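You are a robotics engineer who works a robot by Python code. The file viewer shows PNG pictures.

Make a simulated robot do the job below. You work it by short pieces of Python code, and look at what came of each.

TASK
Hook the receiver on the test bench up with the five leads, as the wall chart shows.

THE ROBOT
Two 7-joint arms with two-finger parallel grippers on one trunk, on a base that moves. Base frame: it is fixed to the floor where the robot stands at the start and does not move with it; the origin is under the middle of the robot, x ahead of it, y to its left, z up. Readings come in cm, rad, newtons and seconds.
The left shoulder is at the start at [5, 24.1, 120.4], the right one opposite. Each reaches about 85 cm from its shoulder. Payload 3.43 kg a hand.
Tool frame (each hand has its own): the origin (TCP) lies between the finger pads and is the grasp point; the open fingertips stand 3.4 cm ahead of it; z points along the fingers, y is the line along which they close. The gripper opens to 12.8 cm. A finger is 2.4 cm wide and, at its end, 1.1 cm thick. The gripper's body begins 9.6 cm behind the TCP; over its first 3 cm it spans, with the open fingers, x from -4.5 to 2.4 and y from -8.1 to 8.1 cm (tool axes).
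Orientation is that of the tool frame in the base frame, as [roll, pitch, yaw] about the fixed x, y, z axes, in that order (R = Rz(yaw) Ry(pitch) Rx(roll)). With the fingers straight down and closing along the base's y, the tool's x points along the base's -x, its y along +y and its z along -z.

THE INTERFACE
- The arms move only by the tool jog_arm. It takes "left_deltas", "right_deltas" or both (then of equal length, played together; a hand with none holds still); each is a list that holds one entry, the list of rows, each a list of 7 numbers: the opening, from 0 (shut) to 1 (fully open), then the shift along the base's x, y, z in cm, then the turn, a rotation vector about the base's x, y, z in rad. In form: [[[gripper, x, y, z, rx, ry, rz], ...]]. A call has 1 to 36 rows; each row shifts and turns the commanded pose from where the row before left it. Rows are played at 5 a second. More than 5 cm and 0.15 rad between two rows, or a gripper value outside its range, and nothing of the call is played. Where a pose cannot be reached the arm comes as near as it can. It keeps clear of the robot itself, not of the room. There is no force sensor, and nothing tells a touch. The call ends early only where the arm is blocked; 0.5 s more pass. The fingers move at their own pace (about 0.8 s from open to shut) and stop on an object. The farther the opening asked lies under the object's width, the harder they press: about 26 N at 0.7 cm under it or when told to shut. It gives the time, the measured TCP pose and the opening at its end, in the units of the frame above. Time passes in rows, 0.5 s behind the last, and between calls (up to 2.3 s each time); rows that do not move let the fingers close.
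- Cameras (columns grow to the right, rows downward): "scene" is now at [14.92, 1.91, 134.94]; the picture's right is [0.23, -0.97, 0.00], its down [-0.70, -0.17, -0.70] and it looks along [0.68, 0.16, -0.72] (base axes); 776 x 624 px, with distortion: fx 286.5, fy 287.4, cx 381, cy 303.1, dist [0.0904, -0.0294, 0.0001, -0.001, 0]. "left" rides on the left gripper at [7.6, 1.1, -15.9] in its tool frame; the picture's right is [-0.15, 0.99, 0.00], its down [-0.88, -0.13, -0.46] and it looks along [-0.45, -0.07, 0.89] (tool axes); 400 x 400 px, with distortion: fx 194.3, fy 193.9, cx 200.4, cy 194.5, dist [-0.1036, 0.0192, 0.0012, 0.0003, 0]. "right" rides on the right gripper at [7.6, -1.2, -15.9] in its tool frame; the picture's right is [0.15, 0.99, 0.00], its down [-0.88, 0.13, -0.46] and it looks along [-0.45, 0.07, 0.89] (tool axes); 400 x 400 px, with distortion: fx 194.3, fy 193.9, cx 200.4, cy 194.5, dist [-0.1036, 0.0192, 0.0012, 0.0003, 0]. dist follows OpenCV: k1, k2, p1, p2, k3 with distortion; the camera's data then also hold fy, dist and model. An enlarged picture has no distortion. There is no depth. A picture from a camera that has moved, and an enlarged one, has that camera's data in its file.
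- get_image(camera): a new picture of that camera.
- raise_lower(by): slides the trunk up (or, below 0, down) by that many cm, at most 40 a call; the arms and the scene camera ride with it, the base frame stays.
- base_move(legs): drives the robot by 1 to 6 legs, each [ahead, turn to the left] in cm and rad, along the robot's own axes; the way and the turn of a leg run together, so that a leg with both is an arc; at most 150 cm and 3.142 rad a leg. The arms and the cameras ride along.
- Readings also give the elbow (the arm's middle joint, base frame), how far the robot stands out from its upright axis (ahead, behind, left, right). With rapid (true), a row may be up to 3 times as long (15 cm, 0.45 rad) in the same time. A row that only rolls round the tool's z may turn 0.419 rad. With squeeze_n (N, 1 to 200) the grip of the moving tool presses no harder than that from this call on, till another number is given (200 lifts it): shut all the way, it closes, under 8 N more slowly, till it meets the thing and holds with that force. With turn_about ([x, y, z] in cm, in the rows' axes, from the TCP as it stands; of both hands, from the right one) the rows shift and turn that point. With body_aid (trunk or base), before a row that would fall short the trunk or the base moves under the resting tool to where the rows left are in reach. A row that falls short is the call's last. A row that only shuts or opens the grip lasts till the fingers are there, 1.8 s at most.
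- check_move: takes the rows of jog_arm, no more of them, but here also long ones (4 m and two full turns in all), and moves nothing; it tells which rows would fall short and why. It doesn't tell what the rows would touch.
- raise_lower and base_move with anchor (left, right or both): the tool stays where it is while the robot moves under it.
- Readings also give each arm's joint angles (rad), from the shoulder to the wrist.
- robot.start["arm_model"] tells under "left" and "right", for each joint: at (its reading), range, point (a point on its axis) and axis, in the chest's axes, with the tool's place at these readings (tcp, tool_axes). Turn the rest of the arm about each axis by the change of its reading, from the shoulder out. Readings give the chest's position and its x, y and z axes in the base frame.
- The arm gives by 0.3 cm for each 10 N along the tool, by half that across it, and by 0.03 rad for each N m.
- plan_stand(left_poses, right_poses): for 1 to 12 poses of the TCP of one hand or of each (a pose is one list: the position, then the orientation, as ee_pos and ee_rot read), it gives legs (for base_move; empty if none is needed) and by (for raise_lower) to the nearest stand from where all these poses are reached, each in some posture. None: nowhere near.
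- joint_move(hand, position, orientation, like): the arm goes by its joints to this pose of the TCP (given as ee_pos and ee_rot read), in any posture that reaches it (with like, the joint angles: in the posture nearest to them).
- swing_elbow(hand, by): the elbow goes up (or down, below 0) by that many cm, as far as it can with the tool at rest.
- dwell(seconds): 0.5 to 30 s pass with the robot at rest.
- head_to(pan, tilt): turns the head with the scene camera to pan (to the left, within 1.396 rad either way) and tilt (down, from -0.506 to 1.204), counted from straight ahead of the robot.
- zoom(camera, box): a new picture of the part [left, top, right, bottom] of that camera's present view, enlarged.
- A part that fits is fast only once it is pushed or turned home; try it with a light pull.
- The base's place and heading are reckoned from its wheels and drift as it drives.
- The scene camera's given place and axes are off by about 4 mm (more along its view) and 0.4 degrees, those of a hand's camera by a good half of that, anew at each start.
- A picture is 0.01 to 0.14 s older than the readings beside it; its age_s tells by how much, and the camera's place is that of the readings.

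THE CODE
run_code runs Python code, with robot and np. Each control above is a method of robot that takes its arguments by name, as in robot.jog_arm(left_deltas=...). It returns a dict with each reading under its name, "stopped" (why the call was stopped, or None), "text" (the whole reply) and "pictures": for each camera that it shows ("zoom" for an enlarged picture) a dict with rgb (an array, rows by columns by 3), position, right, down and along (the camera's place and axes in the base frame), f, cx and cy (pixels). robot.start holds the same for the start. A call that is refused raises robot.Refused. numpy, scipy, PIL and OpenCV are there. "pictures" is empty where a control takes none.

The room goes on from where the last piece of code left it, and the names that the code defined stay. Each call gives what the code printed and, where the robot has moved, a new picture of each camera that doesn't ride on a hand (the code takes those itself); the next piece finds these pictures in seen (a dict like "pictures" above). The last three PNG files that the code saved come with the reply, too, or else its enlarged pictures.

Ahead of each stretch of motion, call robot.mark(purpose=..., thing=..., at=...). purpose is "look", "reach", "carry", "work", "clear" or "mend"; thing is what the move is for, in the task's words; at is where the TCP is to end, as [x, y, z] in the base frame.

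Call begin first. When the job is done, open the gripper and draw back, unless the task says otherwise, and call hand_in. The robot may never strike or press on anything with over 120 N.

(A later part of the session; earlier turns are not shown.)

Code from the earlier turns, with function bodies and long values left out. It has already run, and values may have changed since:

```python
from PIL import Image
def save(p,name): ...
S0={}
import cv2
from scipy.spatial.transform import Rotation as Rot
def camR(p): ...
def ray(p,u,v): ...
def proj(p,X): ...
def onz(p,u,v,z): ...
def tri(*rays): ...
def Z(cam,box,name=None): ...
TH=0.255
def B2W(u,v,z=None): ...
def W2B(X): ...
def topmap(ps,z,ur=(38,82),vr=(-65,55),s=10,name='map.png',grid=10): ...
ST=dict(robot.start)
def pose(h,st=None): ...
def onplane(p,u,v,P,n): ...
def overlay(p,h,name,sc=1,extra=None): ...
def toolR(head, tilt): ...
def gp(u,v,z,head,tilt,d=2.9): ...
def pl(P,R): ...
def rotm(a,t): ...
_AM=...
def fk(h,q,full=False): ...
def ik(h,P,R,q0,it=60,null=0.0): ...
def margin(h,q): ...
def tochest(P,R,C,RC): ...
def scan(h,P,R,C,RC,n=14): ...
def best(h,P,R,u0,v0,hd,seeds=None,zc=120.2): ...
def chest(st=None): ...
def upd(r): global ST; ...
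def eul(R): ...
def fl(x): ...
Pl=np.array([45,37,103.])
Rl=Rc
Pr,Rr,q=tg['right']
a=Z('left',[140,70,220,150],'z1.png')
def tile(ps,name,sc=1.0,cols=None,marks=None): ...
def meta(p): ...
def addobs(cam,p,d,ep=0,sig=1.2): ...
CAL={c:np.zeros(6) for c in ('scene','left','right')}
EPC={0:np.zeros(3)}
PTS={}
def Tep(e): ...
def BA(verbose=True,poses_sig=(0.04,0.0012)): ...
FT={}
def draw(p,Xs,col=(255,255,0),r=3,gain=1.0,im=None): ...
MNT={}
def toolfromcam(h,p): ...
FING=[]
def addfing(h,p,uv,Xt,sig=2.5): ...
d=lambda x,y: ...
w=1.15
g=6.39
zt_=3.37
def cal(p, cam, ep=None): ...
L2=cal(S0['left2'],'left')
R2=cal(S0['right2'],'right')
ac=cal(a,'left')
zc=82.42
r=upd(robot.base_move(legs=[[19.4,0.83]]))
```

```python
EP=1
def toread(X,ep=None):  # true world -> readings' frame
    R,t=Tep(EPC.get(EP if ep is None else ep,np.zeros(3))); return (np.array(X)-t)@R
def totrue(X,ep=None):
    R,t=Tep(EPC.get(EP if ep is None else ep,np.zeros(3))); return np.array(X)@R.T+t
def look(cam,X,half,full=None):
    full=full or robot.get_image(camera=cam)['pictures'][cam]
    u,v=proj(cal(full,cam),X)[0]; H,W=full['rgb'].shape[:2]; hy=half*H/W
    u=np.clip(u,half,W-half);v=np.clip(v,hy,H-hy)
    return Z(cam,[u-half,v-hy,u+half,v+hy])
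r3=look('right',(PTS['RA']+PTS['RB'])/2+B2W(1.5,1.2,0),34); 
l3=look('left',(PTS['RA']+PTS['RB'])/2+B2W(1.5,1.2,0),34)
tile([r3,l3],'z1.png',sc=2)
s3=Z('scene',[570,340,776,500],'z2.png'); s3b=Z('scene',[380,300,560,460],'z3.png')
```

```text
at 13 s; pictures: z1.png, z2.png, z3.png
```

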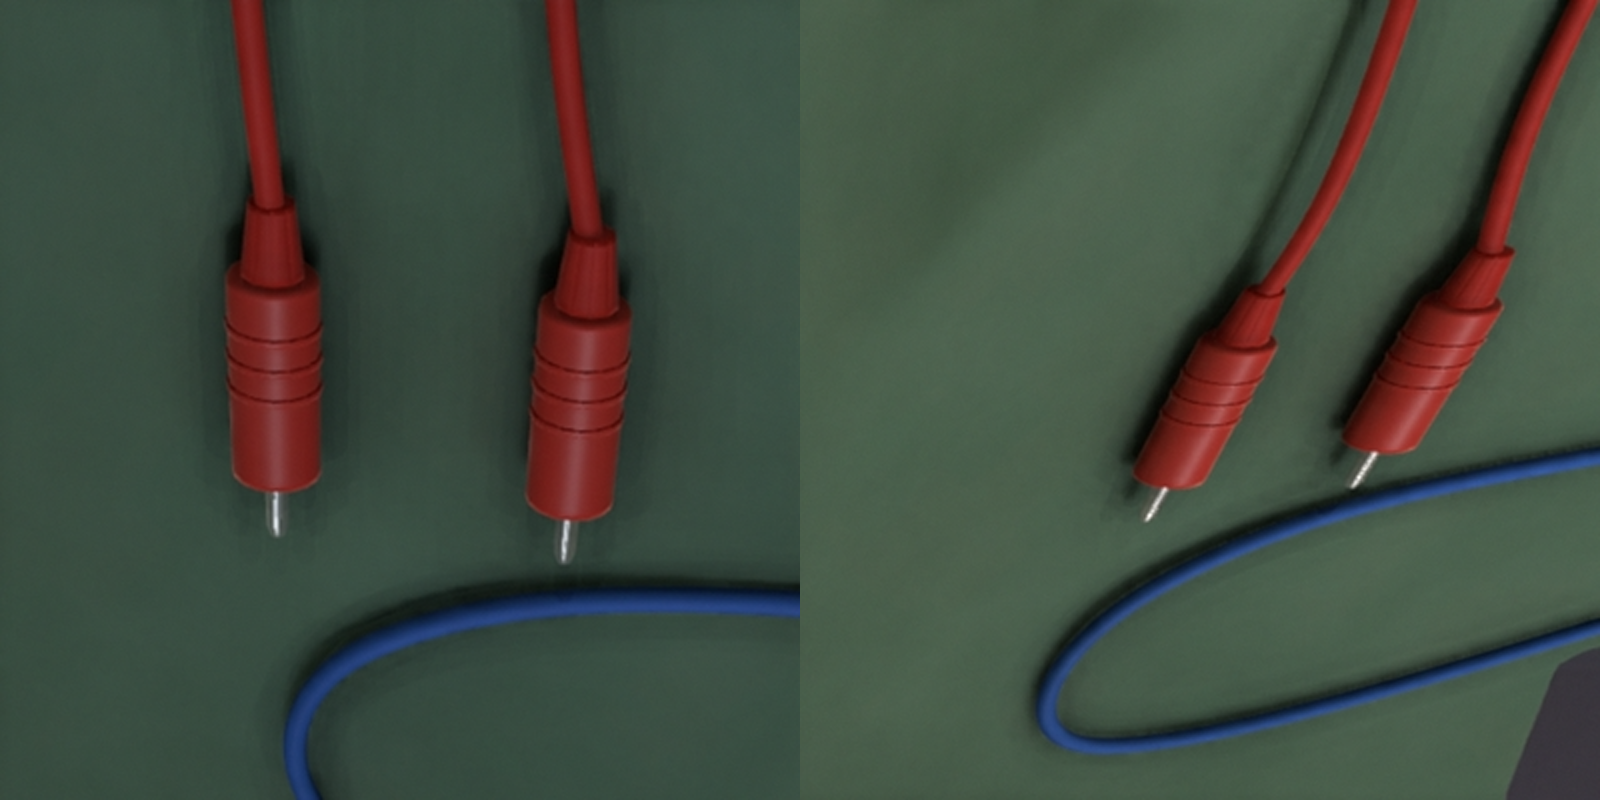

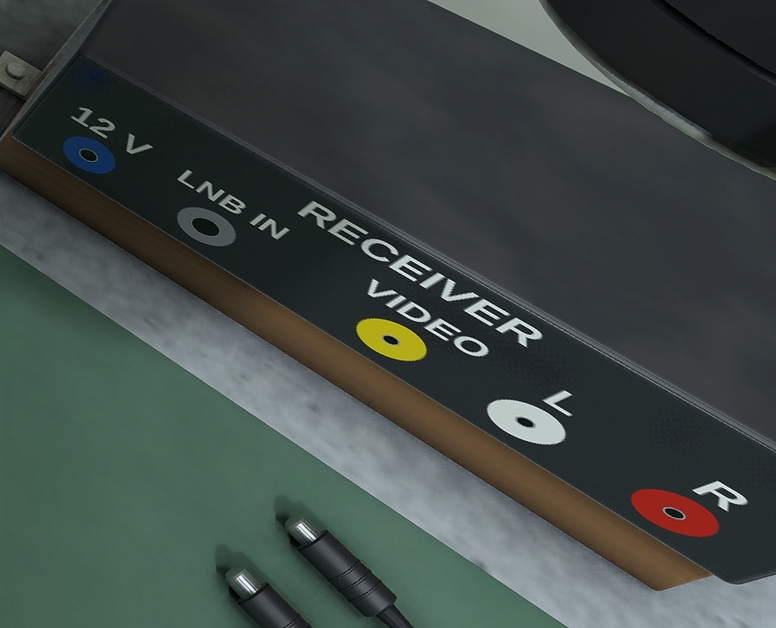

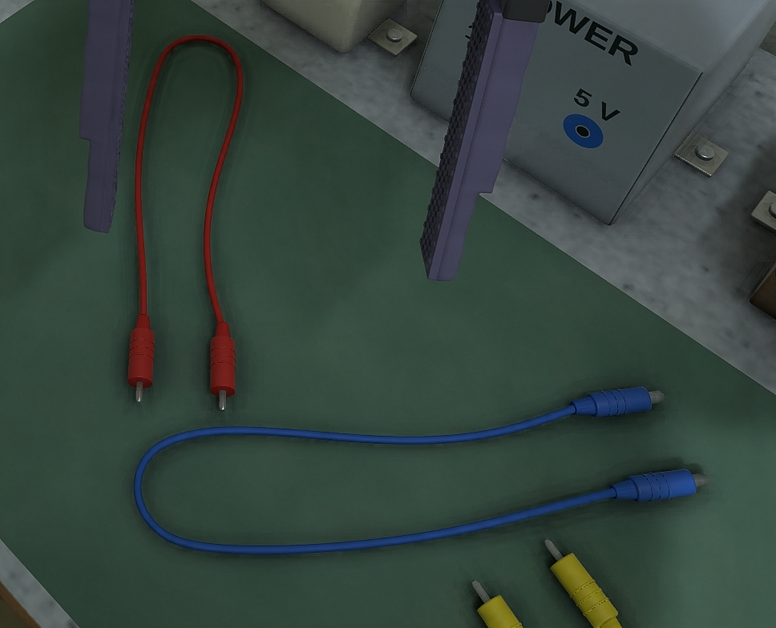

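```python
d2=lambda x,y,ox=0:((x-ox+.5)/2-.5,(y+.5)/2-.5)
addobs('right',r3,{'RA':d2(276.5,537),'RB':d2(564.5,563)},ep=1,sig=1.5)
addobs('left',l3,{'RA':d2(1147,521,800),'RB':d2(1352,488,800)},ep=1,sig=1.5)
addobs('scene',s3,{'r12':(89,155),'lnb':(206,227),'vid':(391,340),'L':(526,422),'R':(675,513)},ep=1)
addobs('scene',s3b,{'RA':(139,402),'RB':(222,409),'p5':(583,131),'YA':(547,540),'YB':(475,582),'BA':(664,397),'BB':(707,480)},ep=1,sig=2)
BA(poses_sig=(0.05,0.0015))
# plug model: (s along axis from shoulder, radius)
PM={'rca':dict(r=0.6,Lb=2.7,Lp=0.9,rp=0.16,Lr=1.0,r1=0.42,r2=0.33)}
def circ(c,a,r,n=24):
    e1=np.cross(a,[0,0,1.]);e1/=np.linalg.norm(e1);e2=np.cross(a,e1);t=np.linspace(0,2*np.pi,n,endpoint=False)
    return c+r*(np.cos(t)[:,None]*e1+np.sin(t)[:,None]*e2)
def plugpolys(p,S,a,m):
    segs=[(0,m['r'],-m['Lb'],m['r']),(-m['Lb'],m['r1'],-m['Lb']-m['Lr'],m['r2']),(0,m['rp'],m['Lp']-0.05,m['rp'])]
    return [cv2.convexHull(proj(p,np.vstack([circ(S+a*s0,a,r0),circ(S+a*s1,a,r1)])).astype(np.float32))[:,0] for s0,r0,s1,r1 in segs]
def drawplug(p,S,a,m,sc=2,im=None,gain=1.3):
    if im is None: im=cv2.resize(np.clip(p['rgb']*gain,0,255).astype(np.uint8),None,fx=sc,fy=sc,interpolation=cv2.INTER_CUBIC)
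    for P in plugpolys(p,S,a,m): cv2.polylines(im,[np.round(((P+.5)*sc-.5)*16).astype(np.int32)],True,(0,255,255),1,cv2.LINE_AA,4)
    return im
def cmask(rgb,col):
    f=cv2.GaussianBlur(rgb.astype(np.float32),(0,0),0.7); r,g,b=f[...,0],f[...,1],f[...,2]; s=r+g+b+20
    if col=='red': x=((r-g)/s-0.12)/0.2+0.5
    if col=='yellow': x=((r-b)/s-0.17)/0.2+0.5
    if col=='blue': x=((b-g)/s-0.08)/0.14+0.5
    if col=='white': x=np.minimum((r/(g+1)-0.83)/0.12+0.5,(r-75)/30+0.5)
    if col=='black': x=((r+b)/2/(g+1)-0.92)/0.12+0.5
    return np.clip(x,0,1)
def raster(polys,shape,ss=4):
    im=np.zeros(shape,np.uint8)
    for P in polys: cv2.fillConvexPoly(im,np.round(P*256).astype(np.int32),255,cv2.LINE_AA,8)
    return im/255.
def axis(head,pitch=0):  # heading in readings' frame, rad
    return np.array([np.cos(head)*np.cos(pitch),np.sin(head)*np.cos(pitch),np.sin(pitch)])
from scipy.optimize import minimize
def fitplug(ps,S0_,h0,m,col,free=(),pitch=0.):
    Ms=[cmask(p['rgb'],col) for p in ps]
    def un(x):
        mm=dict(m);S=np.array([x[0],x[1],S0_[2]]);pt=pitch
        for k,v in zip(free,x[3:]):
            if k=='z': S[2]=v
            elif k=='pitch': pt=v/5
            else: mm[k]=v
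        return S,axis(x[2]/5,pt),mm
    def cost(x):
        S,a_,mm=un(x);c=0
        for p,M in zip(ps,Ms):
            I=raster(plugpolys(p,S,a_,mm)[:2],M.shape); c+=(I*(1-2*M)).sum()/p['f']**2*np.sum((S-p['position'])**2)
        return c
    x=np.r_[S0_[:2],h0*5,[S0_[2] if k=='z' else pitch*5 if k=='pitch' else m[k] for k in free]]
    for st in (0.3,0.08):
        x=minimize(cost,x,method='Nelder-Mead',options=dict(initial_simplex=np.vstack([x,x+st*np.eye(len(x))]),xatol=2e-3,fatol=1e-4,maxfev=900)).x
    return un(x)+(x[2]/5,)
r3c,l3c,s3c=cal(r3,'right'),cal(l3,'left'),cal(s3b,'scene')
FIT={}
for n in ('RA','RB'):
    h0=TH+np.radians(-141); T=toread(PTS[n])
    S,a_,mm,hd=fitplug([r3c],T-0.9*axis(h0),h0,PM['rca'],'red',free=('r','Lb')); print(n,S,np.degrees(hd-TH),mm,'tip len',np.dot(T-S,a_)); FIT[n]=(S,a_,mm,hd)
    S,a_,mm,hd=fitplug([r3c,l3c,s3c],T-0.9*axis(h0),h0,mm,'red',free=('z','pitch')); print('  3 views',S,np.degrees(hd-TH),a_)
ims=[]
for p in (r3c,l3c):
    im=drawplug(p,*FIT['RA'][:3]); ims.append(drawplug(p,*FIT['RB'][:3],im=im))
tile(ims,'z1.png')
```

```text
scene [ 0.11  0.15 -0.11] [ 1.39 -3.61  5.4 ] sd [0.19 0.18 0.13] [2.83 2.64 1.99]
left [-0.2  -0.07 -0.49] [ 1.26 -1.47 -1.27] sd [0.05 0.05 0.06] [2.13 1.9  1.63]
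right [-0.16 -0.06  0.3 ] [ 0.25 -1.09 -0.35] sd [0.06 0.05 0.06] [2.17 2.18 2.11]
BA [69.19 10.19 82.05] [0.2  0.09 0.27]
BB [66.7   6.97 82.09] [0.19 0.08 0.26]
L [76.26 -9.96 87.22] [0.21 0.09 0.19]
R [ 76.22 -14.46  87.22] [0.22 0.1  0.19]
RA [50.76 27.47 82.43] [0.07 0.07 0.1 ]
RB [53.31 24.41 82.42] [0.06 0.06 0.1 ]
W1 [ 52.54 -26.58  82.42] [0.07 0.1  0.1 ]
W2 [ 48.73 -27.84  82.41] [0.08 0.1  0.1 ]
YA [58.82 10.68 82.42] [0.06 0.06 0.1 ]
YB [55.04 11.96 82.41] [0.06 0.06 0.1 ]
aer [76.68 37.22 87.21] [0.19 0.18 0.19]
dish [76.75 42.86 87.21] [0.2  0.2  0.19]
lnb [76.34  1.53 87.21] [0.19 0.09 0.19]
mL [ 75.97 -39.37  87.21] [0.28 0.2  0.19]
mR [ 76.05 -35.    87.22] [0.27 0.18 0.19]
mV [ 75.89 -43.83  87.21] [0.29 0.21 0.19]
matFL [41.96 51.26 81.72] [0.12 0.15 0.18]
p12 [76.6  25.98 87.22] [0.18 0.12 0.19]
p5 [76.52 20.   87.21] [0.18 0.11 0.19]
r12 [76.39  6.51 87.21] [0.19 0.09 0.19]
vid [76.29 -5.47 87.21] [0.2  0.09 0.19]
epochs {1: array([-0.15,  0.13,  0.93])} rms 0.2932796697769993 cost 12.010942138362974
RA [43.   39.99 82.43] -140.1753294799522 {'r': np.float64(0.5841740139342451), 'Lb': np.float64(2.6551783860164995), 'Lp': 0.9, 'rp': 0.16, 'Lr': 1.0, 'r1': 0.42, 'r2': 0.33} tip len 0.9945866632812532
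  3 views [42.94 39.97 82.33] -139.72067895025867 [-0.58 -0.82 -0.01]
RB [46.22 37.67 82.42] -140.00670138083322 {'r': np.float64(0.5856016759456992), 'Lb': np.float64(2.654718798345976), 'Lp': 0.9, 'rp': 0.16, 'Lr': 1.0, 'r1': 0.42, 'r2': 0.33} tip len 0.9877529564746873
  3 views [46.18 37.65 82.34] -139.40895035636436 [-0.57 -0.82 -0.01]
at 13 s; pictures: z1.png
```

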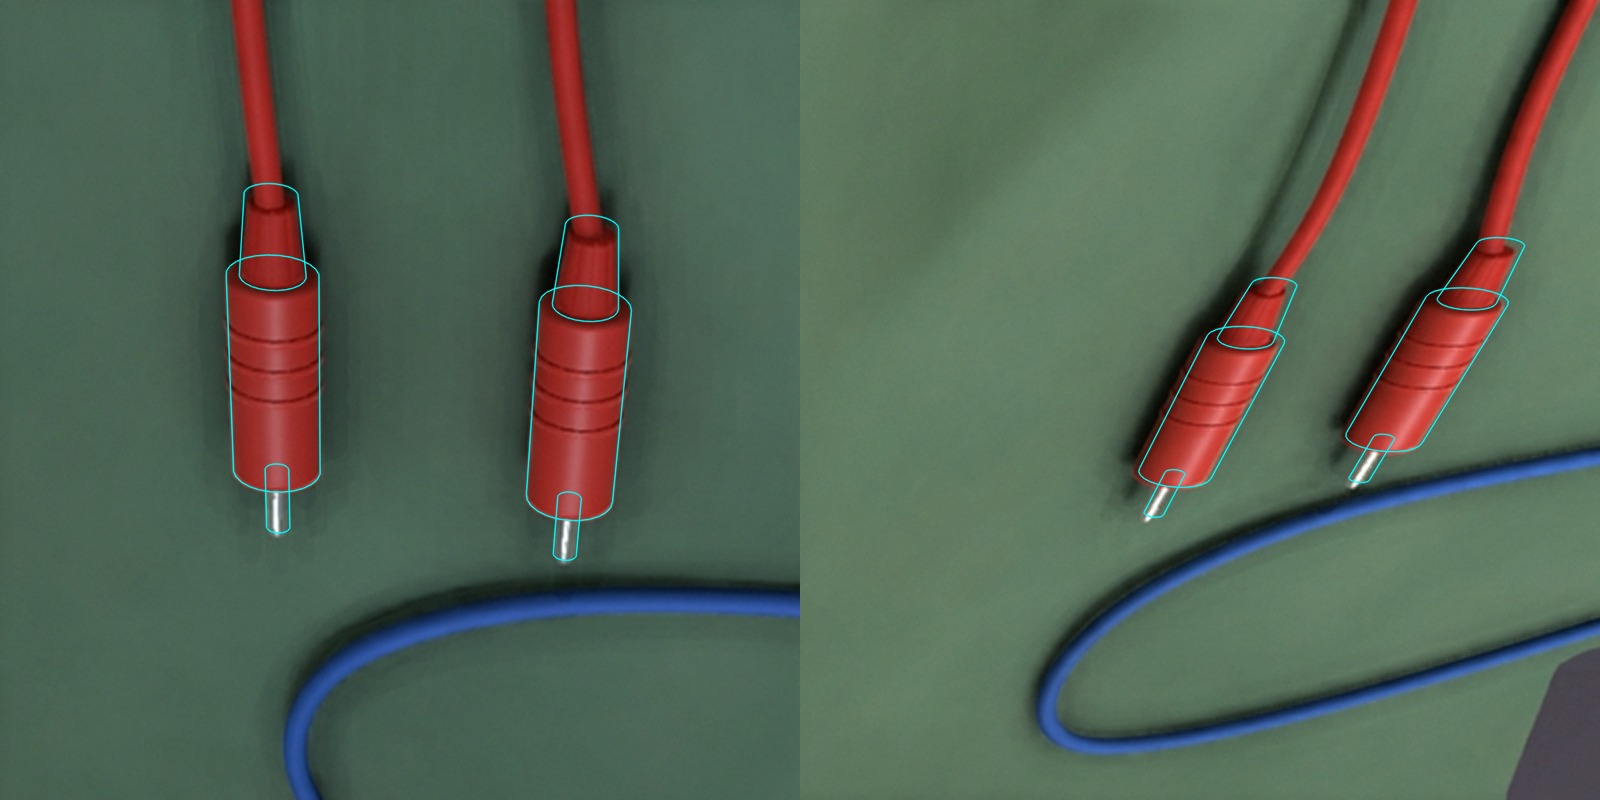

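```python
from scipy.interpolate import PchipInterpolator
PM['rca']=dict(r=0.59,Lb=2.62,Lp=1.0,rp=0.16,Lr=0.88,r1=0.4,r2=0.3)
UP=np.array([0,0,1.])
def Rht(head,tilt):
    a=axis(head); z=a*np.sin(tilt)-UP*np.cos(tilt); x=-(a*np.cos(tilt)+UP*np.sin(tilt)); return np.stack([x,np.cross(z,x),z],1)
def ht(R,near=None):
    y=R[:,1]; head=np.arctan2(y[1],y[0])-np.pi/2
    if near is not None: head=near+(head-near+np.pi)%(2*np.pi)-np.pi
    return head,np.arctan2(R[:,2]@axis(head),-R[2,2])
CUR={};GR={'left':1.0,'right':1.0};HD={'left':TH+np.radians(-141),'right':TH+np.radians(217)}
def sense(h):
    p=robot.get_image(camera=h)['pictures'][h]; CUR[h]=toolfromcam(h,p); HD[h]=ht(CUR[h][1],HD[h])[0]; return p
def rows_for(h,wps,v=3.2,w=0.125,N=None,start=None):
    # wps: (P,head,tilt,grip); absolute in the readings' frame
    P0,R0=start or CUR[h]; h0,t0=ht(R0,HD[h]); res=Rot.from_matrix(Rht(h0,t0).T@R0).as_rotvec()
    X=np.array([np.r_[P0,h0,t0,GR[h]]]+[np.r_[p,a,t,g] for p,a,t,g in wps]); D=np.diff(X,axis=0)
    L=np.maximum(np.hypot(np.linalg.norm(D[:,:3],axis=1)/v,np.hypot(D[:,3],D[:,4])/w*0.8),np.hypot(D[:,3],D[:,4])/w)+1e-3
    s=np.r_[0,np.cumsum(L)]; f=PchipInterpolator(s,X); fix=N
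    N=N or max(2,int(np.ceil(s[-1]+1.5)))
    while True:
        k=np.arange(N)+.5; ramp=min(2.5,N/2); vv=np.minimum(1,np.minimum(k,N-k)/ramp); u=np.r_[0,np.cumsum(vv)]/vv.sum()
        Y=f(u*s[-1]); Rs=[Rht(y[3],y[4])@Rot.from_rotvec(res*max(0,1-uu*1.3)).as_matrix() for y,uu in zip(Y,u)]
        rows=np.array([np.r_[np.clip(Y[i+1,5],0,1),Y[i+1,:3]-Y[i,:3],Rot.from_matrix(Rs[i+1]@Rs[i].T).as_rotvec()] for i in range(N)])
        if fix or (np.linalg.norm(rows[:,1:4],axis=1).max()<4.9 and np.linalg.norm(rows[:,4:],axis=1).max()<0.148): break
        N+=1
    return rows,(Y[-1,:3],Rs[-1]),Y[-1,3]
def play(plans,check=True,**kw):
    n=len(list(plans.values())[0][0])
    for i in range(0,n,36):
        args={h+'_deltas':[pl_[0][i:i+36].tolist()] for h,pl_ in plans.items()}
        if check and i==0:
            c=robot.check_move(**args); t=c['text']
            if check=='only': print(n,t); return
        r=upd(robot.jog_arm(**args,**kw))
        if r.get('stopped'): break
    for h,pl_ in plans.items():
        GR[h]=float(pl_[0][-1,0]); CUR[h]=pl_[1]; HD[h]=pl_[2]
    return r
def report(h):
    tgt=CUR[h]; p=sense(h); P,R=CUR[h]; P2,R2_=pose(h)
    print(h,'cam-tgt',P-tgt[0],Rot.from_matrix(R@tgt[1].T).as_rotvec()*1000,'read-tgt',P2-tgt[0],Rot.from_matrix(R2_@tgt[1].T).as_rotvec()*1000,'gap',ST[h+'_finger_gap'],'q',np.array(ST[h+'_joint angles']))
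    return p
ZT=81.78
def gripose(S,head,tilt,back=1.5,dz=0.02):
    R=Rht(head,tilt); F=np.array(S)-axis(head)*back; F[2]=ZT+1.17*np.sin(tilt)+dz; return F-3.4*R[:,2]
sense('left');sense('right')
hd=FIT['RB'][3]+2*np.pi+np.radians(0.3); tl=np.radians(18)
G=gripose(FIT['RB'][0],hd,tl); print(G,CUR['right'][0],HD,hd)
plan=rows_for('right',[(G+[0,0,5.5],hd,tl,0.25),(G+[0,0,2.3],hd,tl,0.25)],v=2.2)
print(plan[0])
play({'right':plan},check='only')
```

```text
[47.68 39.76 85.4 ] [48.17 39.35 97.17] {'left': np.float64(-2.2164206082824625), 'right': np.float64(4.029615711343188)} 4.099843380983538
[[ 0.9  -0.07  0.06 -0.52  0.   -0.    0.01]
 [ 0.62 -0.18  0.15 -1.56  0.01 -0.01  0.03]
 [ 0.31 -0.2   0.17 -2.62  0.01 -0.01  0.03]
 [ 0.25 -0.04  0.03 -2.64  0.   -0.    0.01]
 [ 0.25  0.    0.   -1.6   0.    0.    0.  ]
 [ 0.25  0.    0.   -0.54  0.    0.    0.  ]]
6 every row is in reach
at 13 s; pictures: scene
```

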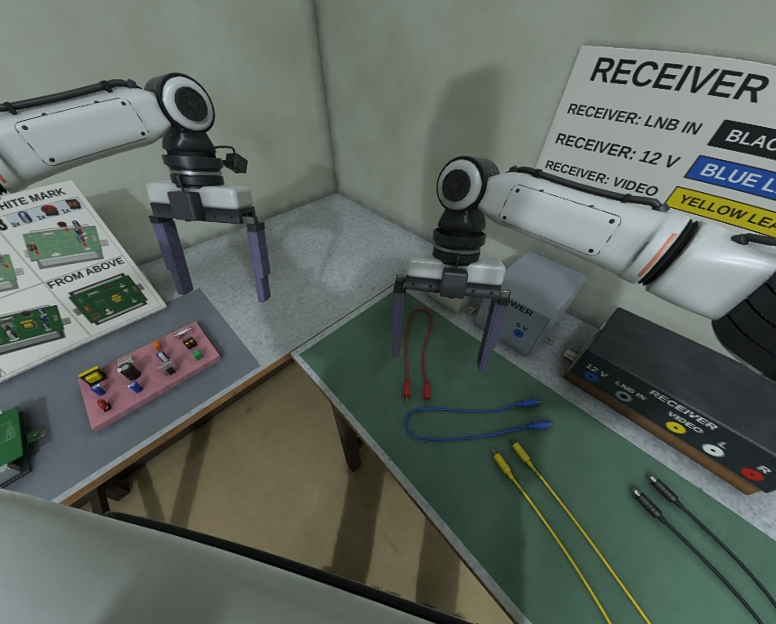

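```python
robot.mark(purpose='reach',thing='red lead',at=fl(G))
play({'right':plan},check=False)
full=report('right')
r4=look('right',(FIT['RB'][0]+FIT['RA'][0])/2-1.2*FIT['RB'][1],42,full); r4c=cal(r4,'right')
im=None
for n in ('RA','RB'):
    S,a_,mm,h_=fitplug([r4c],FIT[n][0],FIT[n][3],PM['rca'],'red'); print(n,S,S-FIT[n][0],np.degrees(h_-TH)); im=drawplug(r4c,S,a_,mm,im=im)
Image.fromarray(im).save('z1.png')
s4=look('scene',FIT['RB'][0],60); save(s4,'z2.png')
```

```text
right cam-tgt [-0.2   0.01  0.05] [-2.28  0.29  1.57] read-tgt [-0.27  0.23  0.  ] [-4.02 -2.52  2.17] gap 3.19 q [ 1.37  0.07 -1.59  1.12  1.66 -1.64 -2.21]
RA [42.9  39.97 82.43] [-0.1  -0.02  0.  ] -140.43250640538326
RB [46.14 37.63 82.42] [-0.08 -0.04  0.  ] -139.99739148013902
at 15 s; pictures: scene, z1.png, z2.png
```

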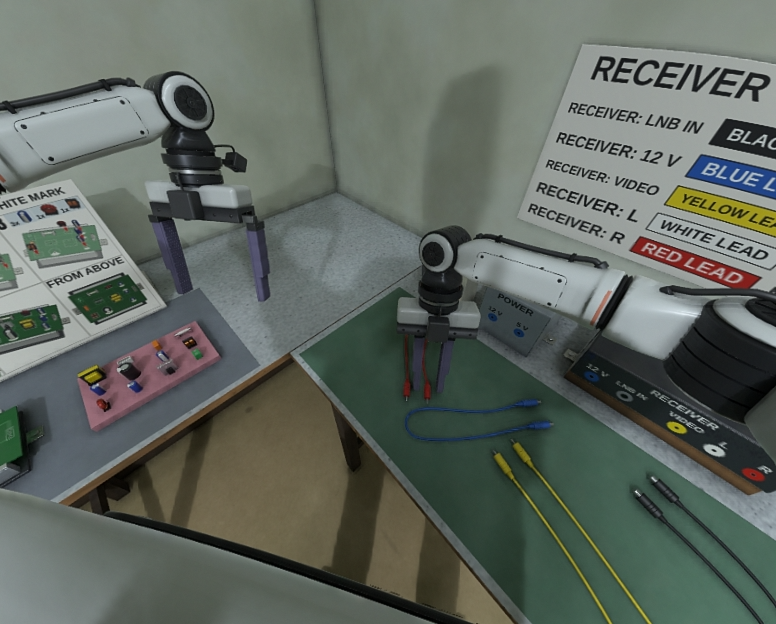

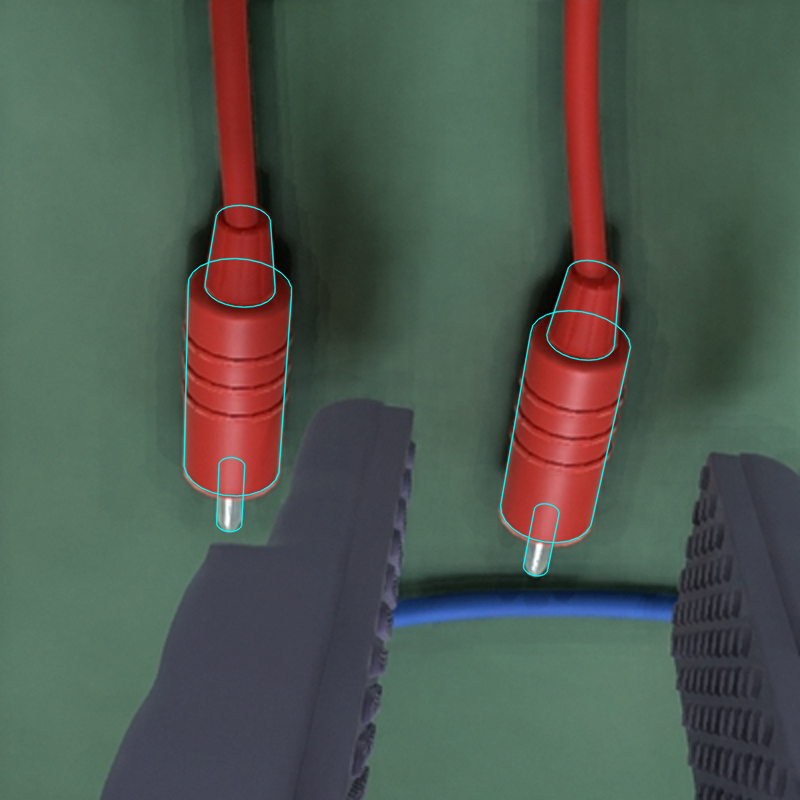

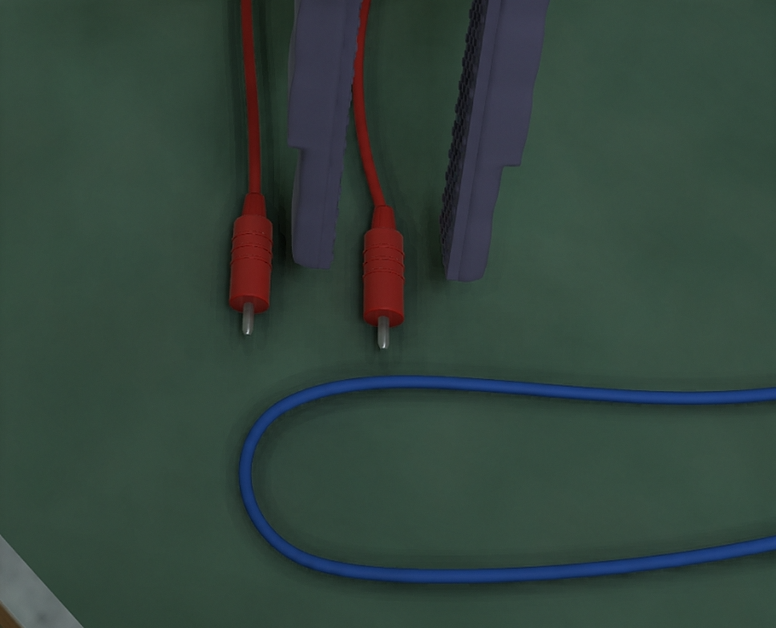

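```python
s4c=cal(s4,'scene'); P,R=CUR['right']; g=ST['right_finger_gap']/2
Xs=np.array([[x,y,3.37] for x in (1.15,-1.15) for y in (g,-g)])@R.T+P
print(proj(s4c,Xs))
im=draw(s4c,Xs,r=1,gain=1.6); Image.fromarray(cv2.resize(im[180:380,220:520],None,fx=4,fy=4,interpolation=cv2.INTER_CUBIC)).save('z1.png')
print(proj(r4c,Xs)*2+.5)
print('RB',*tri(ray(r4c,*d2(536,577)),ray(s4c,383,349)))
print('RA',*tri(ray(r4c,*d2(229,532)),ray(s4c,247.5,334)))
```

```text
[[442.46 216.48]
 [334.76 207.47]
 [448.4  272.83]
 [336.63 263.24]]
[[706.2  452.36]
 [419.36 412.19]
 [668.71 638.64]
 [395.8  602.35]]
RB [45.53 36.88 82.58] [0.08617607570122138, 0.08617607570121788]
RA [42.32 39.22 82.59] [0.06447405015952912, 0.06447405015952508]
at 15 s; pictures: z1.png
```

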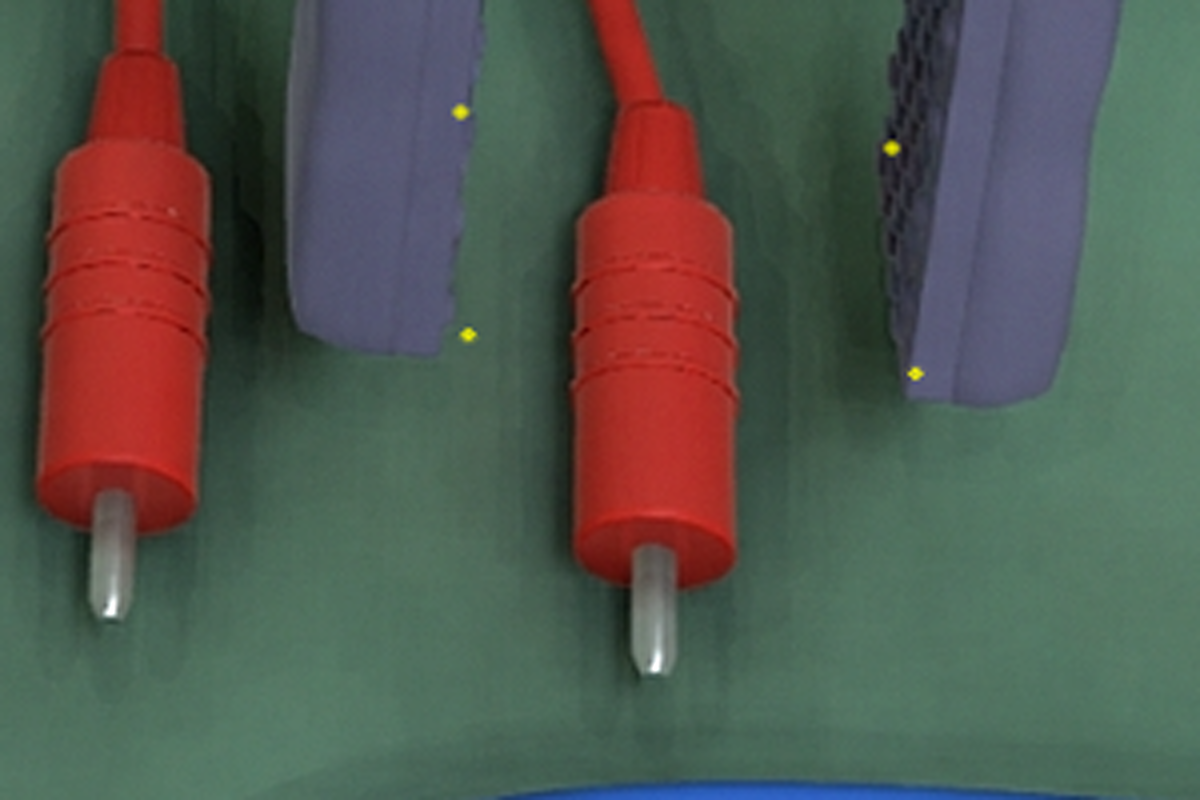

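```python
ZT=81.86
S=np.array([46.14,37.63,82.45])+0.07*axis(hd)
G=gripose(S,hd,tl); print(G-CUR['right'][0])
plan=rows_for('right',[(G,hd,tl,0.22)],v=1.0)
rows=np.vstack([plan[0],[[0.22,0,0,0,0,0,0]],[[0,0,0,0,0,0,0]]])
play({'right':(rows,)+plan[1:]},check=False)
full=report('right')
r5=look('right',S-1.0*axis(hd),36,full); r5c=cal(r5,'right'); save(r5,'z1.png')
s5=look('scene',S,60); s5c=cal(s5,'scene')
Image.fromarray(cv2.resize(np.clip(r5['rgb']*1.4,0,255).astype(np.uint8),None,fx=2,fy=2,interpolation=cv2.INTER_CUBIC)).save('z1.png')
Image.fromarray(cv2.resize(np.clip(s5['rgb'][180:380,240:540]*1.6,0,255).astype(np.uint8),None,fx=4,fy=4,interpolation=cv2.INTER_CUBIC)).save('z2.png')
```

```text
[ 0.08 -0.11 -2.27]
right cam-tgt [0.04 0.27 0.1 ] [1.43 0.05 0.66] read-tgt [0.06 0.22 0.16] [ 2.09 -0.78  1.57] gap 1.07 q [ 1.33  0.06 -1.61  1.09  1.63 -1.61 -2.24]
at 17 s; pictures: scene, z1.png, z2.png
```

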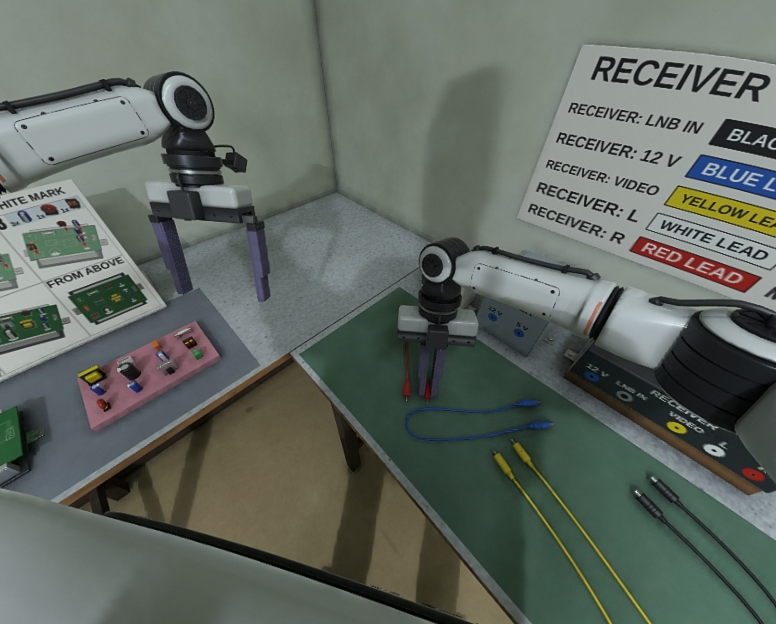

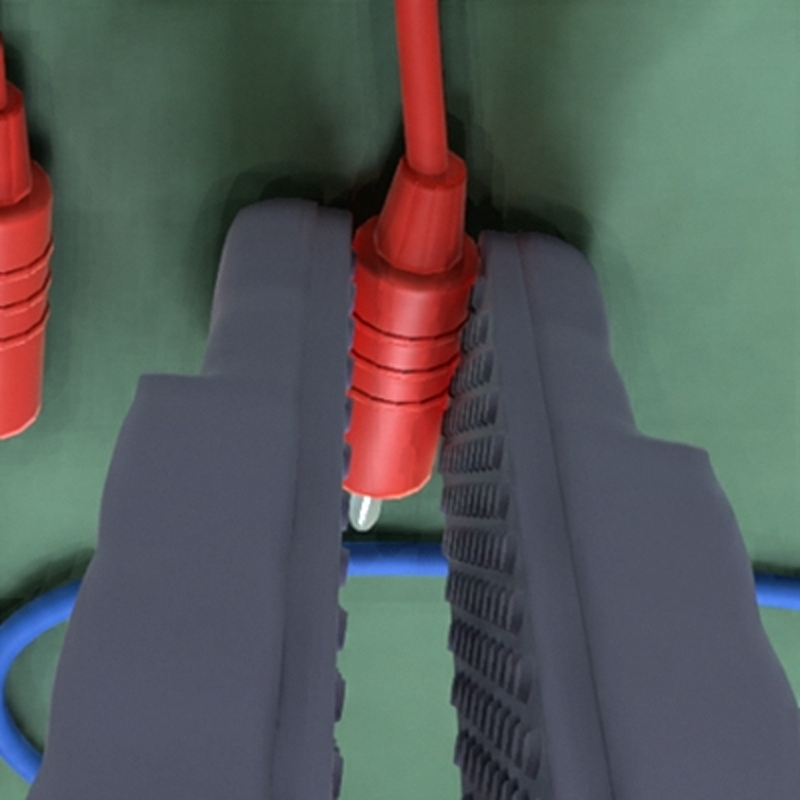

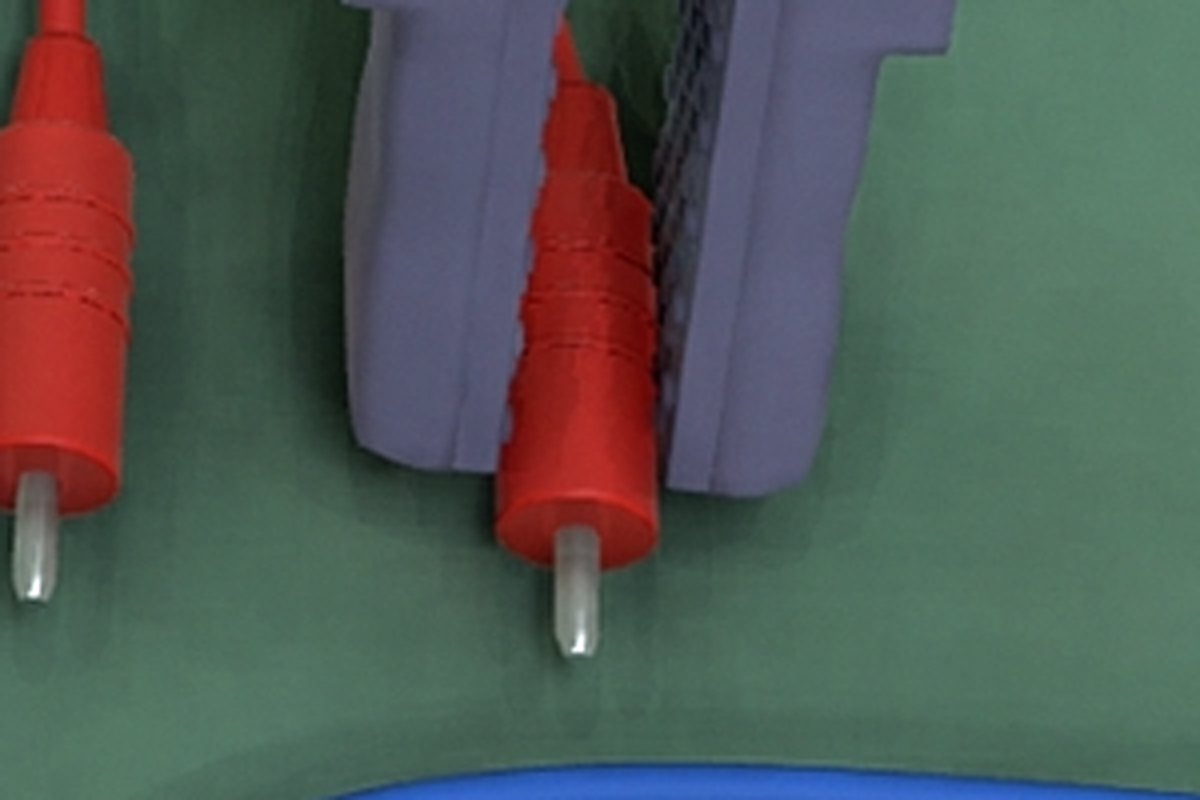

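```python
def intool(h,p):
    # calibrated hand picture expressed in the tool frame (free of reading noise)
    m,Rm=MNT[h]; d=CAL[h]; q=dict(p); q['position']=m+Rm@d[:3]; R=Rm@Rot.from_rotvec(d[3:]).as_matrix(); q['right'],q['down'],q['along']=R.T; return q
d4=lambda x,y,ox,oy:((x+.5)/4-.5+ox,(y+.5)/4-.5+oy)
P,R=CUR['right']; g=0.6
Xs=np.array([[-1.17,y,3.38] for y in (g,-g)])@R.T+P
pr=proj(s5c,Xs); ms=np.array([d4(668,487,240,180),d4(497,472,240,180)]); sh=(pr-ms).mean(0); print(pr-ms)
X,e=tri(ray(r5c,*d2(363,530)),ray(s5c,*(np.array(d4(578,657,240,180))+sh))); print('tip',X,(X-P)@R,e)
t5=intool('right',r5)
def fitheld(h,p,m,col,tilt,depth,back=1.5,free=('back','y')):
    # plug in the tool frame: axis passes 'depth' above the fingertip centre; fitted to the colour mask
    t=intool(h,p); M=cmask(p['rgb'],col)
    def un(x):
        v=dict(back=back,y=0,depth=depth,pitch=0,yaw=0); v.update(zip(free,x)); tt=tilt+v['pitch']/5
        a0=np.array([-np.cos(tilt),0,np.sin(tilt)]); up=np.array([-np.sin(tilt),0,-np.cos(tilt)])
        a_=np.array([-np.cos(tt),v['yaw']/5,np.sin(tt)]);a_/=np.linalg.norm(a_)
        c=np.array([0,v['y'],3.4])+up*v['depth']; return c+a_*v['back'],a_,v
    def cost(x):
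        S,a_,v=un(x); I=raster(plugpolys(t,S,a_,m)[:2],M.shape); return (I*(1-2*M)).sum()
    x=np.array([dict(back=back,y=0,depth=depth,pitch=0,yaw=0)[k] for k in free],float)
    for st in (0.15,0.04): x=minimize(cost,x,method='Nelder-Mead',options=dict(initial_simplex=np.vstack([x,x+st*np.eye(len(x))]),xatol=1e-3,fatol=1e-2)).x
    S,a_,v=un(x); return S,a_,v,t
for dep in (0.1,0.2,0.3):
    S_,a_,v,t=fitheld('right',r5,PM['rca'],'red',tl,dep,free=('back','y','yaw')); print(dep,v,S_+a_*1.0)
S_,a_,v,t=fitheld('right',r5,PM['rca'],'red',tl,0.2,free=('back','y','yaw'))
Image.fromarray(drawplug(t,S_,a_,PM['rca'])).save('z1.png')
```

```text
[[-0.71 -6.31]
 [ 1.27 -6.18]]
tip [45.59 37.1  82.57] [-2.38 -0.02  3.93] [0.010146623218440313, 0.010146623218441462]
0.1 {'back': np.float64(1.3734978194175473), 'y': np.float64(0.07678314055645871), 'depth': 0.1, 'pitch': 0, 'yaw': np.float64(0.24943163417151576)} [-2.29  0.2   4.04]
0.2 {'back': np.float64(1.3067444807797266), 'y': np.float64(0.06898836302499942), 'depth': 0.2, 'pitch': 0, 'yaw': np.float64(0.2460558644139285)} [-2.25  0.18  3.92]
0.3 {'back': np.float64(1.2377547584888937), 'y': np.float64(0.060138271897529516), 'depth': 0.3, 'pitch': 0, 'yaw': np.float64(0.23697168303058952)} [-2.22  0.17  3.81]
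at 17 s; pictures: z1.png
```

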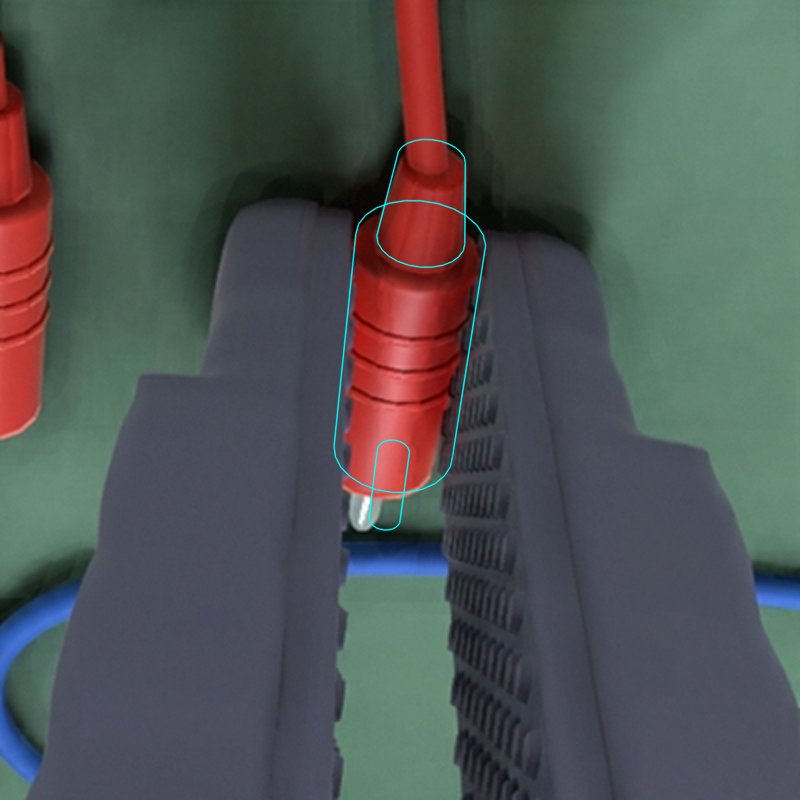

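```python
HELD={'right':dict(tip=np.array([-2.38,-0.02,3.93]),tilt=tl)}
ZT=81.88
def loc(x,y,z):
    C,RC=chest(); return np.r_[(C+RC@[x,y,0])[:2],z]
sense('left')
P=CUR['right'][0]; hd0=HD['right']
wr=[(P+[0,0,4],hd0,tl,0),(loc(43,-8,95),hd0-0.35,tl,0),(loc(42,-21,98),hd0-0.9,tl,0)]
hl=FIT['RA'][3]; GL=gripose(FIT['RA'][0],hl,tl)
wl=[(loc(45,22,99),hl,tl,0.6),(GL+[0,0,7],hl,tl,0.27)]
N=max(len(rows_for('right',wr,v=2.8)[0]),len(rows_for('left',wl,v=2.8)[0]))
plans={'right':rows_for('right',wr,N=N),'left':rows_for('left',wl,N=N)}
print(np.hstack([plans['right'][0],plans['left'][0]]))
print(np.linalg.norm((CUR['right'][0]+np.cumsum(plans['right'][0][:,1:4],0))-(CUR['left'][0]+np.cumsum(plans['left'][0][:,1:4],0)),axis=1))
play(plans,check='only')
```

```text
[[ 0.    0.    0.    0.6  -0.    0.    0.    0.98  0.41 -0.36 -0.12  0.   -0.    0.  ]
 [ 0.    0.    0.    1.75 -0.    0.    0.    0.93  1.23 -1.08 -0.37  0.   -0.    0.  ]
 [ 0.    0.04 -0.05  2.14 -0.    0.   -0.    0.85  2.03 -1.81 -0.65  0.01 -0.01  0.01]
 [ 0.    0.6  -0.82  1.56 -0.   -0.   -0.05  0.78  2.   -1.82 -0.68  0.01 -0.    0.01]
 [ 0.    1.12 -1.52  1.31 -0.   -0.   -0.09  0.71  1.97 -1.84 -0.72  0.   -0.    0.  ]
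 [ 0.    1.37 -1.82  1.07 -0.   -0.   -0.1   0.64  1.94 -1.85 -0.75  0.   -0.    0.  ]
 [ 0.    1.34 -1.71  0.84 -0.   -0.   -0.1   0.59  1.9  -1.87 -0.78  0.   -0.    0.  ]
 [ 0.    1.19 -1.43  0.68 -0.   -0.   -0.08  0.53  1.88 -1.88 -0.82 -0.   -0.   -0.  ]
 [ 0.    1.24 -1.43  0.65 -0.   -0.   -0.08  0.48  1.85 -1.89 -0.86 -0.   -0.   -0.  ]
 [ 0.    1.29 -1.44  0.6  -0.   -0.   -0.08  0.43  1.83 -1.91 -0.89 -0.   -0.   -0.  ]
 [ 0.    1.34 -1.45  0.51 -0.   -0.   -0.08  0.38  1.8  -1.92 -0.93 -0.   -0.   -0.  ]
 [ 0.    1.39 -1.46  0.39  0.    0.   -0.08  0.34  1.78 -1.93 -0.97  0.    0.    0.  ]
 [ 0.    1.44 -1.48  0.24  0.    0.   -0.09  0.3   1.75 -1.95 -1.    0.    0.    0.  ]
 [ 0.    0.89 -0.89  0.06 -0.   -0.   -0.05  0.28  1.03 -1.18 -0.62  0.    0.    0.  ]
 [ 0.    0.3  -0.3   0.01 -0.    0.   -0.02  0.27  0.34 -0.39 -0.21  0.    0.    0.  ]]
[40.28 37.94 34.46 32.14 30.8  30.01 29.26 28.3  27.45 26.73 26.14 25.68 25.33 25.16 25.11]
15 every row is in reach
at 17 s; pictures: scene
```

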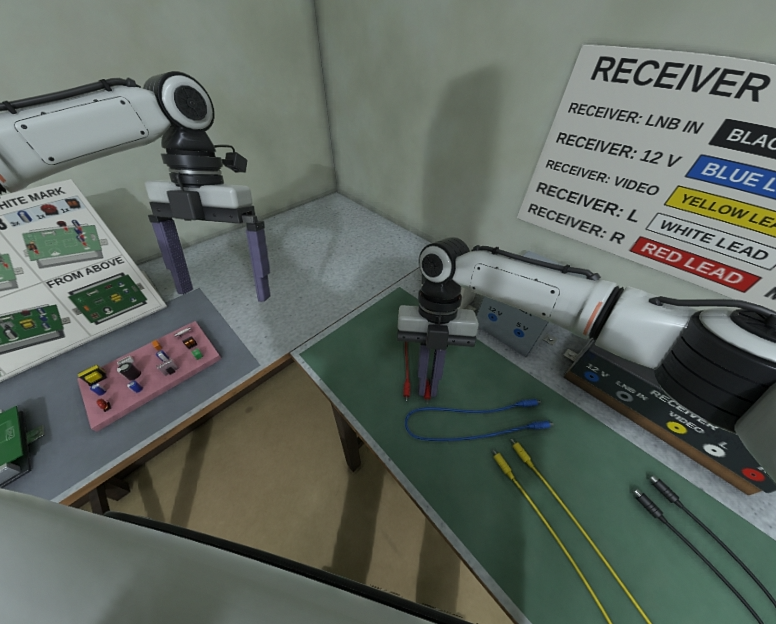

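```python
robot.mark(purpose='carry',thing='red lead',at=fl(wr[-1][0]))
play(plans,check=False)
fr=report('right'); full=report('left')
l4=look('left',FIT['RA'][0]-1.2*FIT['RA'][1],50,full); l4c=cal(l4,'left')
r6=Z('right',[160,150,232,222])
tile([l4,r6],'z1.png',sc=2)
```

```text
right cam-tgt [-0.05 -0.34 -0.21] [-0.42 -3.06 -3.3 ] read-tgt [-0.13 -0.15 -0.16] [-1.45 -1.24 -5.42] gap 1.08 q [ 1.45  0.9  -1.41  1.76  1.82 -1.63 -1.5 ]
left cam-tgt [ 0.02 -0.02  0.04] [ 0.12 -1.71  3.79] read-tgt [0.08 0.04 0.27] [ 1.95 -4.43  1.72] gap 3.47 q [ 1.53  0.25 -1.69  1.34  1.86 -1.55 -1.94]
at 20 s; pictures: scene, z1.png
```

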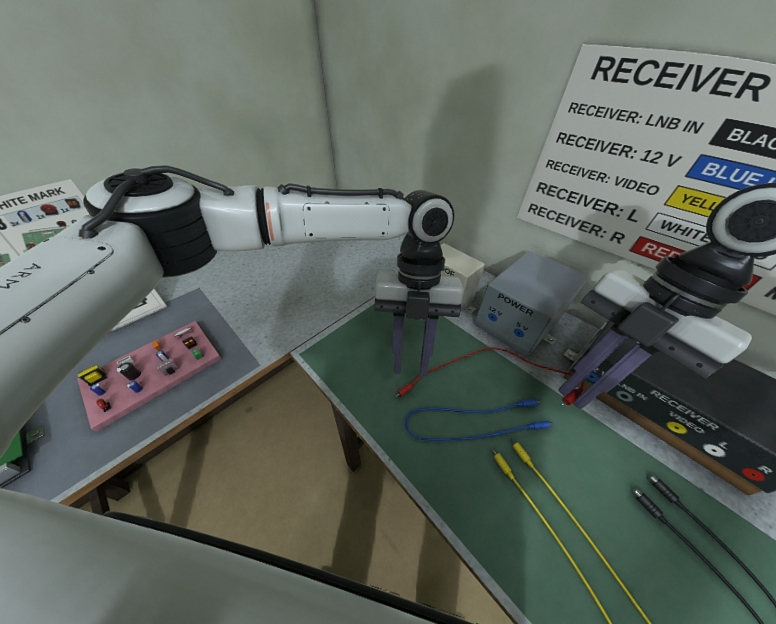

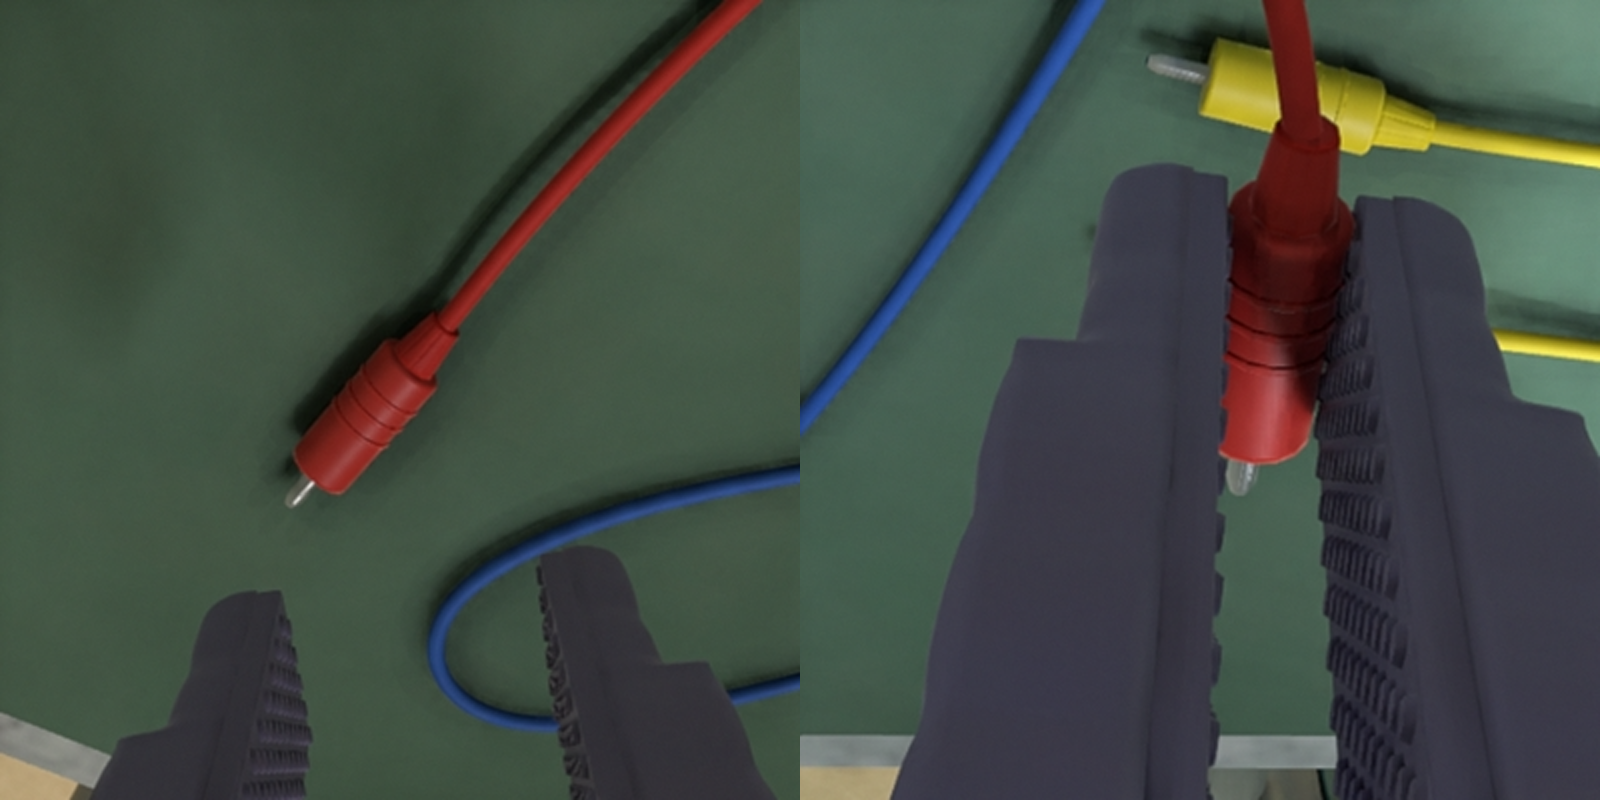

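```python
def seed(pc,tip,rear,z):
    T=onz(pc,*tip,z);B=onz(pc,*rear,z);d=(T-B)/np.linalg.norm(T-B); return T,np.arctan2(d[1],d[0]),np.linalg.norm(T-B)
T,h0,L=seed(l4c,d2(289,507),d2(449,325),ZT+0.6); print(T,np.degrees(h0-TH),L)
s6=look('scene',T,50); s6c=cal(s6,'scene')
S,a_,mm,h_=fitplug([l4c],T-axis(h0),h0,PM['rca'],'red'); print(S,np.degrees(h_-TH)); FIT['RA']=(S,a_,mm,h_)
S2,a2_,mm,h2=fitplug([s6c],T-axis(h0),h0,PM['rca'],'red'); print(S2,np.degrees(h2-TH))
Image.fromarray(drawplug(l4c,S,a_,mm)).save('z1.png'); Image.fromarray(drawplug(s6c,S2,a2_,mm,sc=1)).save('z2.png')
hl=HD['left']+(h_-HD['left']+np.pi)%(2*np.pi)-np.pi; GL=gripose(S,hl,tl)
plan=rows_for('left',[(GL+[0,0,3.0],hl,tl,0.25),(GL,hl,tl,0.25)],v=1.5)
print(plan[0]); play({'left':plan},check='only')
```

```text
[40.9  41.   82.48] -186.9584247282282 4.563488680633804
[41.9  41.18 82.48] -186.31228356321432
[41.91 41.13 82.48] -187.0381550128544
[[ 0.27 -0.   -0.02 -0.   -0.    0.   -0.03]
 [ 0.27 -0.01 -0.06 -0.04 -0.    0.   -0.09]
 [ 0.26 -0.01 -0.09 -0.18 -0.    0.   -0.15]
 [ 0.26 -0.01 -0.08 -0.3   0.    0.   -0.13]
 [ 0.26 -0.01 -0.07 -0.41  0.    0.   -0.12]
 [ 0.25 -0.01 -0.06 -0.5   0.    0.   -0.1 ]
 [ 0.25 -0.01 -0.05 -0.57  0.    0.   -0.08]
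 [ 0.25 -0.01 -0.04 -0.63  0.    0.   -0.06]
 [ 0.25 -0.   -0.02 -0.67  0.    0.   -0.04]
 [ 0.25 -0.   -0.01 -0.69  0.    0.   -0.01]
 [ 0.25 -0.   -0.   -0.88  0.    0.   -0.  ]
 [ 0.25  0.    0.   -1.16  0.    0.    0.  ]
 [ 0.25  0.    0.   -0.75  0.    0.    0.  ]
 [ 0.25  0.    0.   -0.25  0.    0.    0.  ]]
14 every row is in reach
at 20 s; pictures: scene, z1.png, z2.png
```

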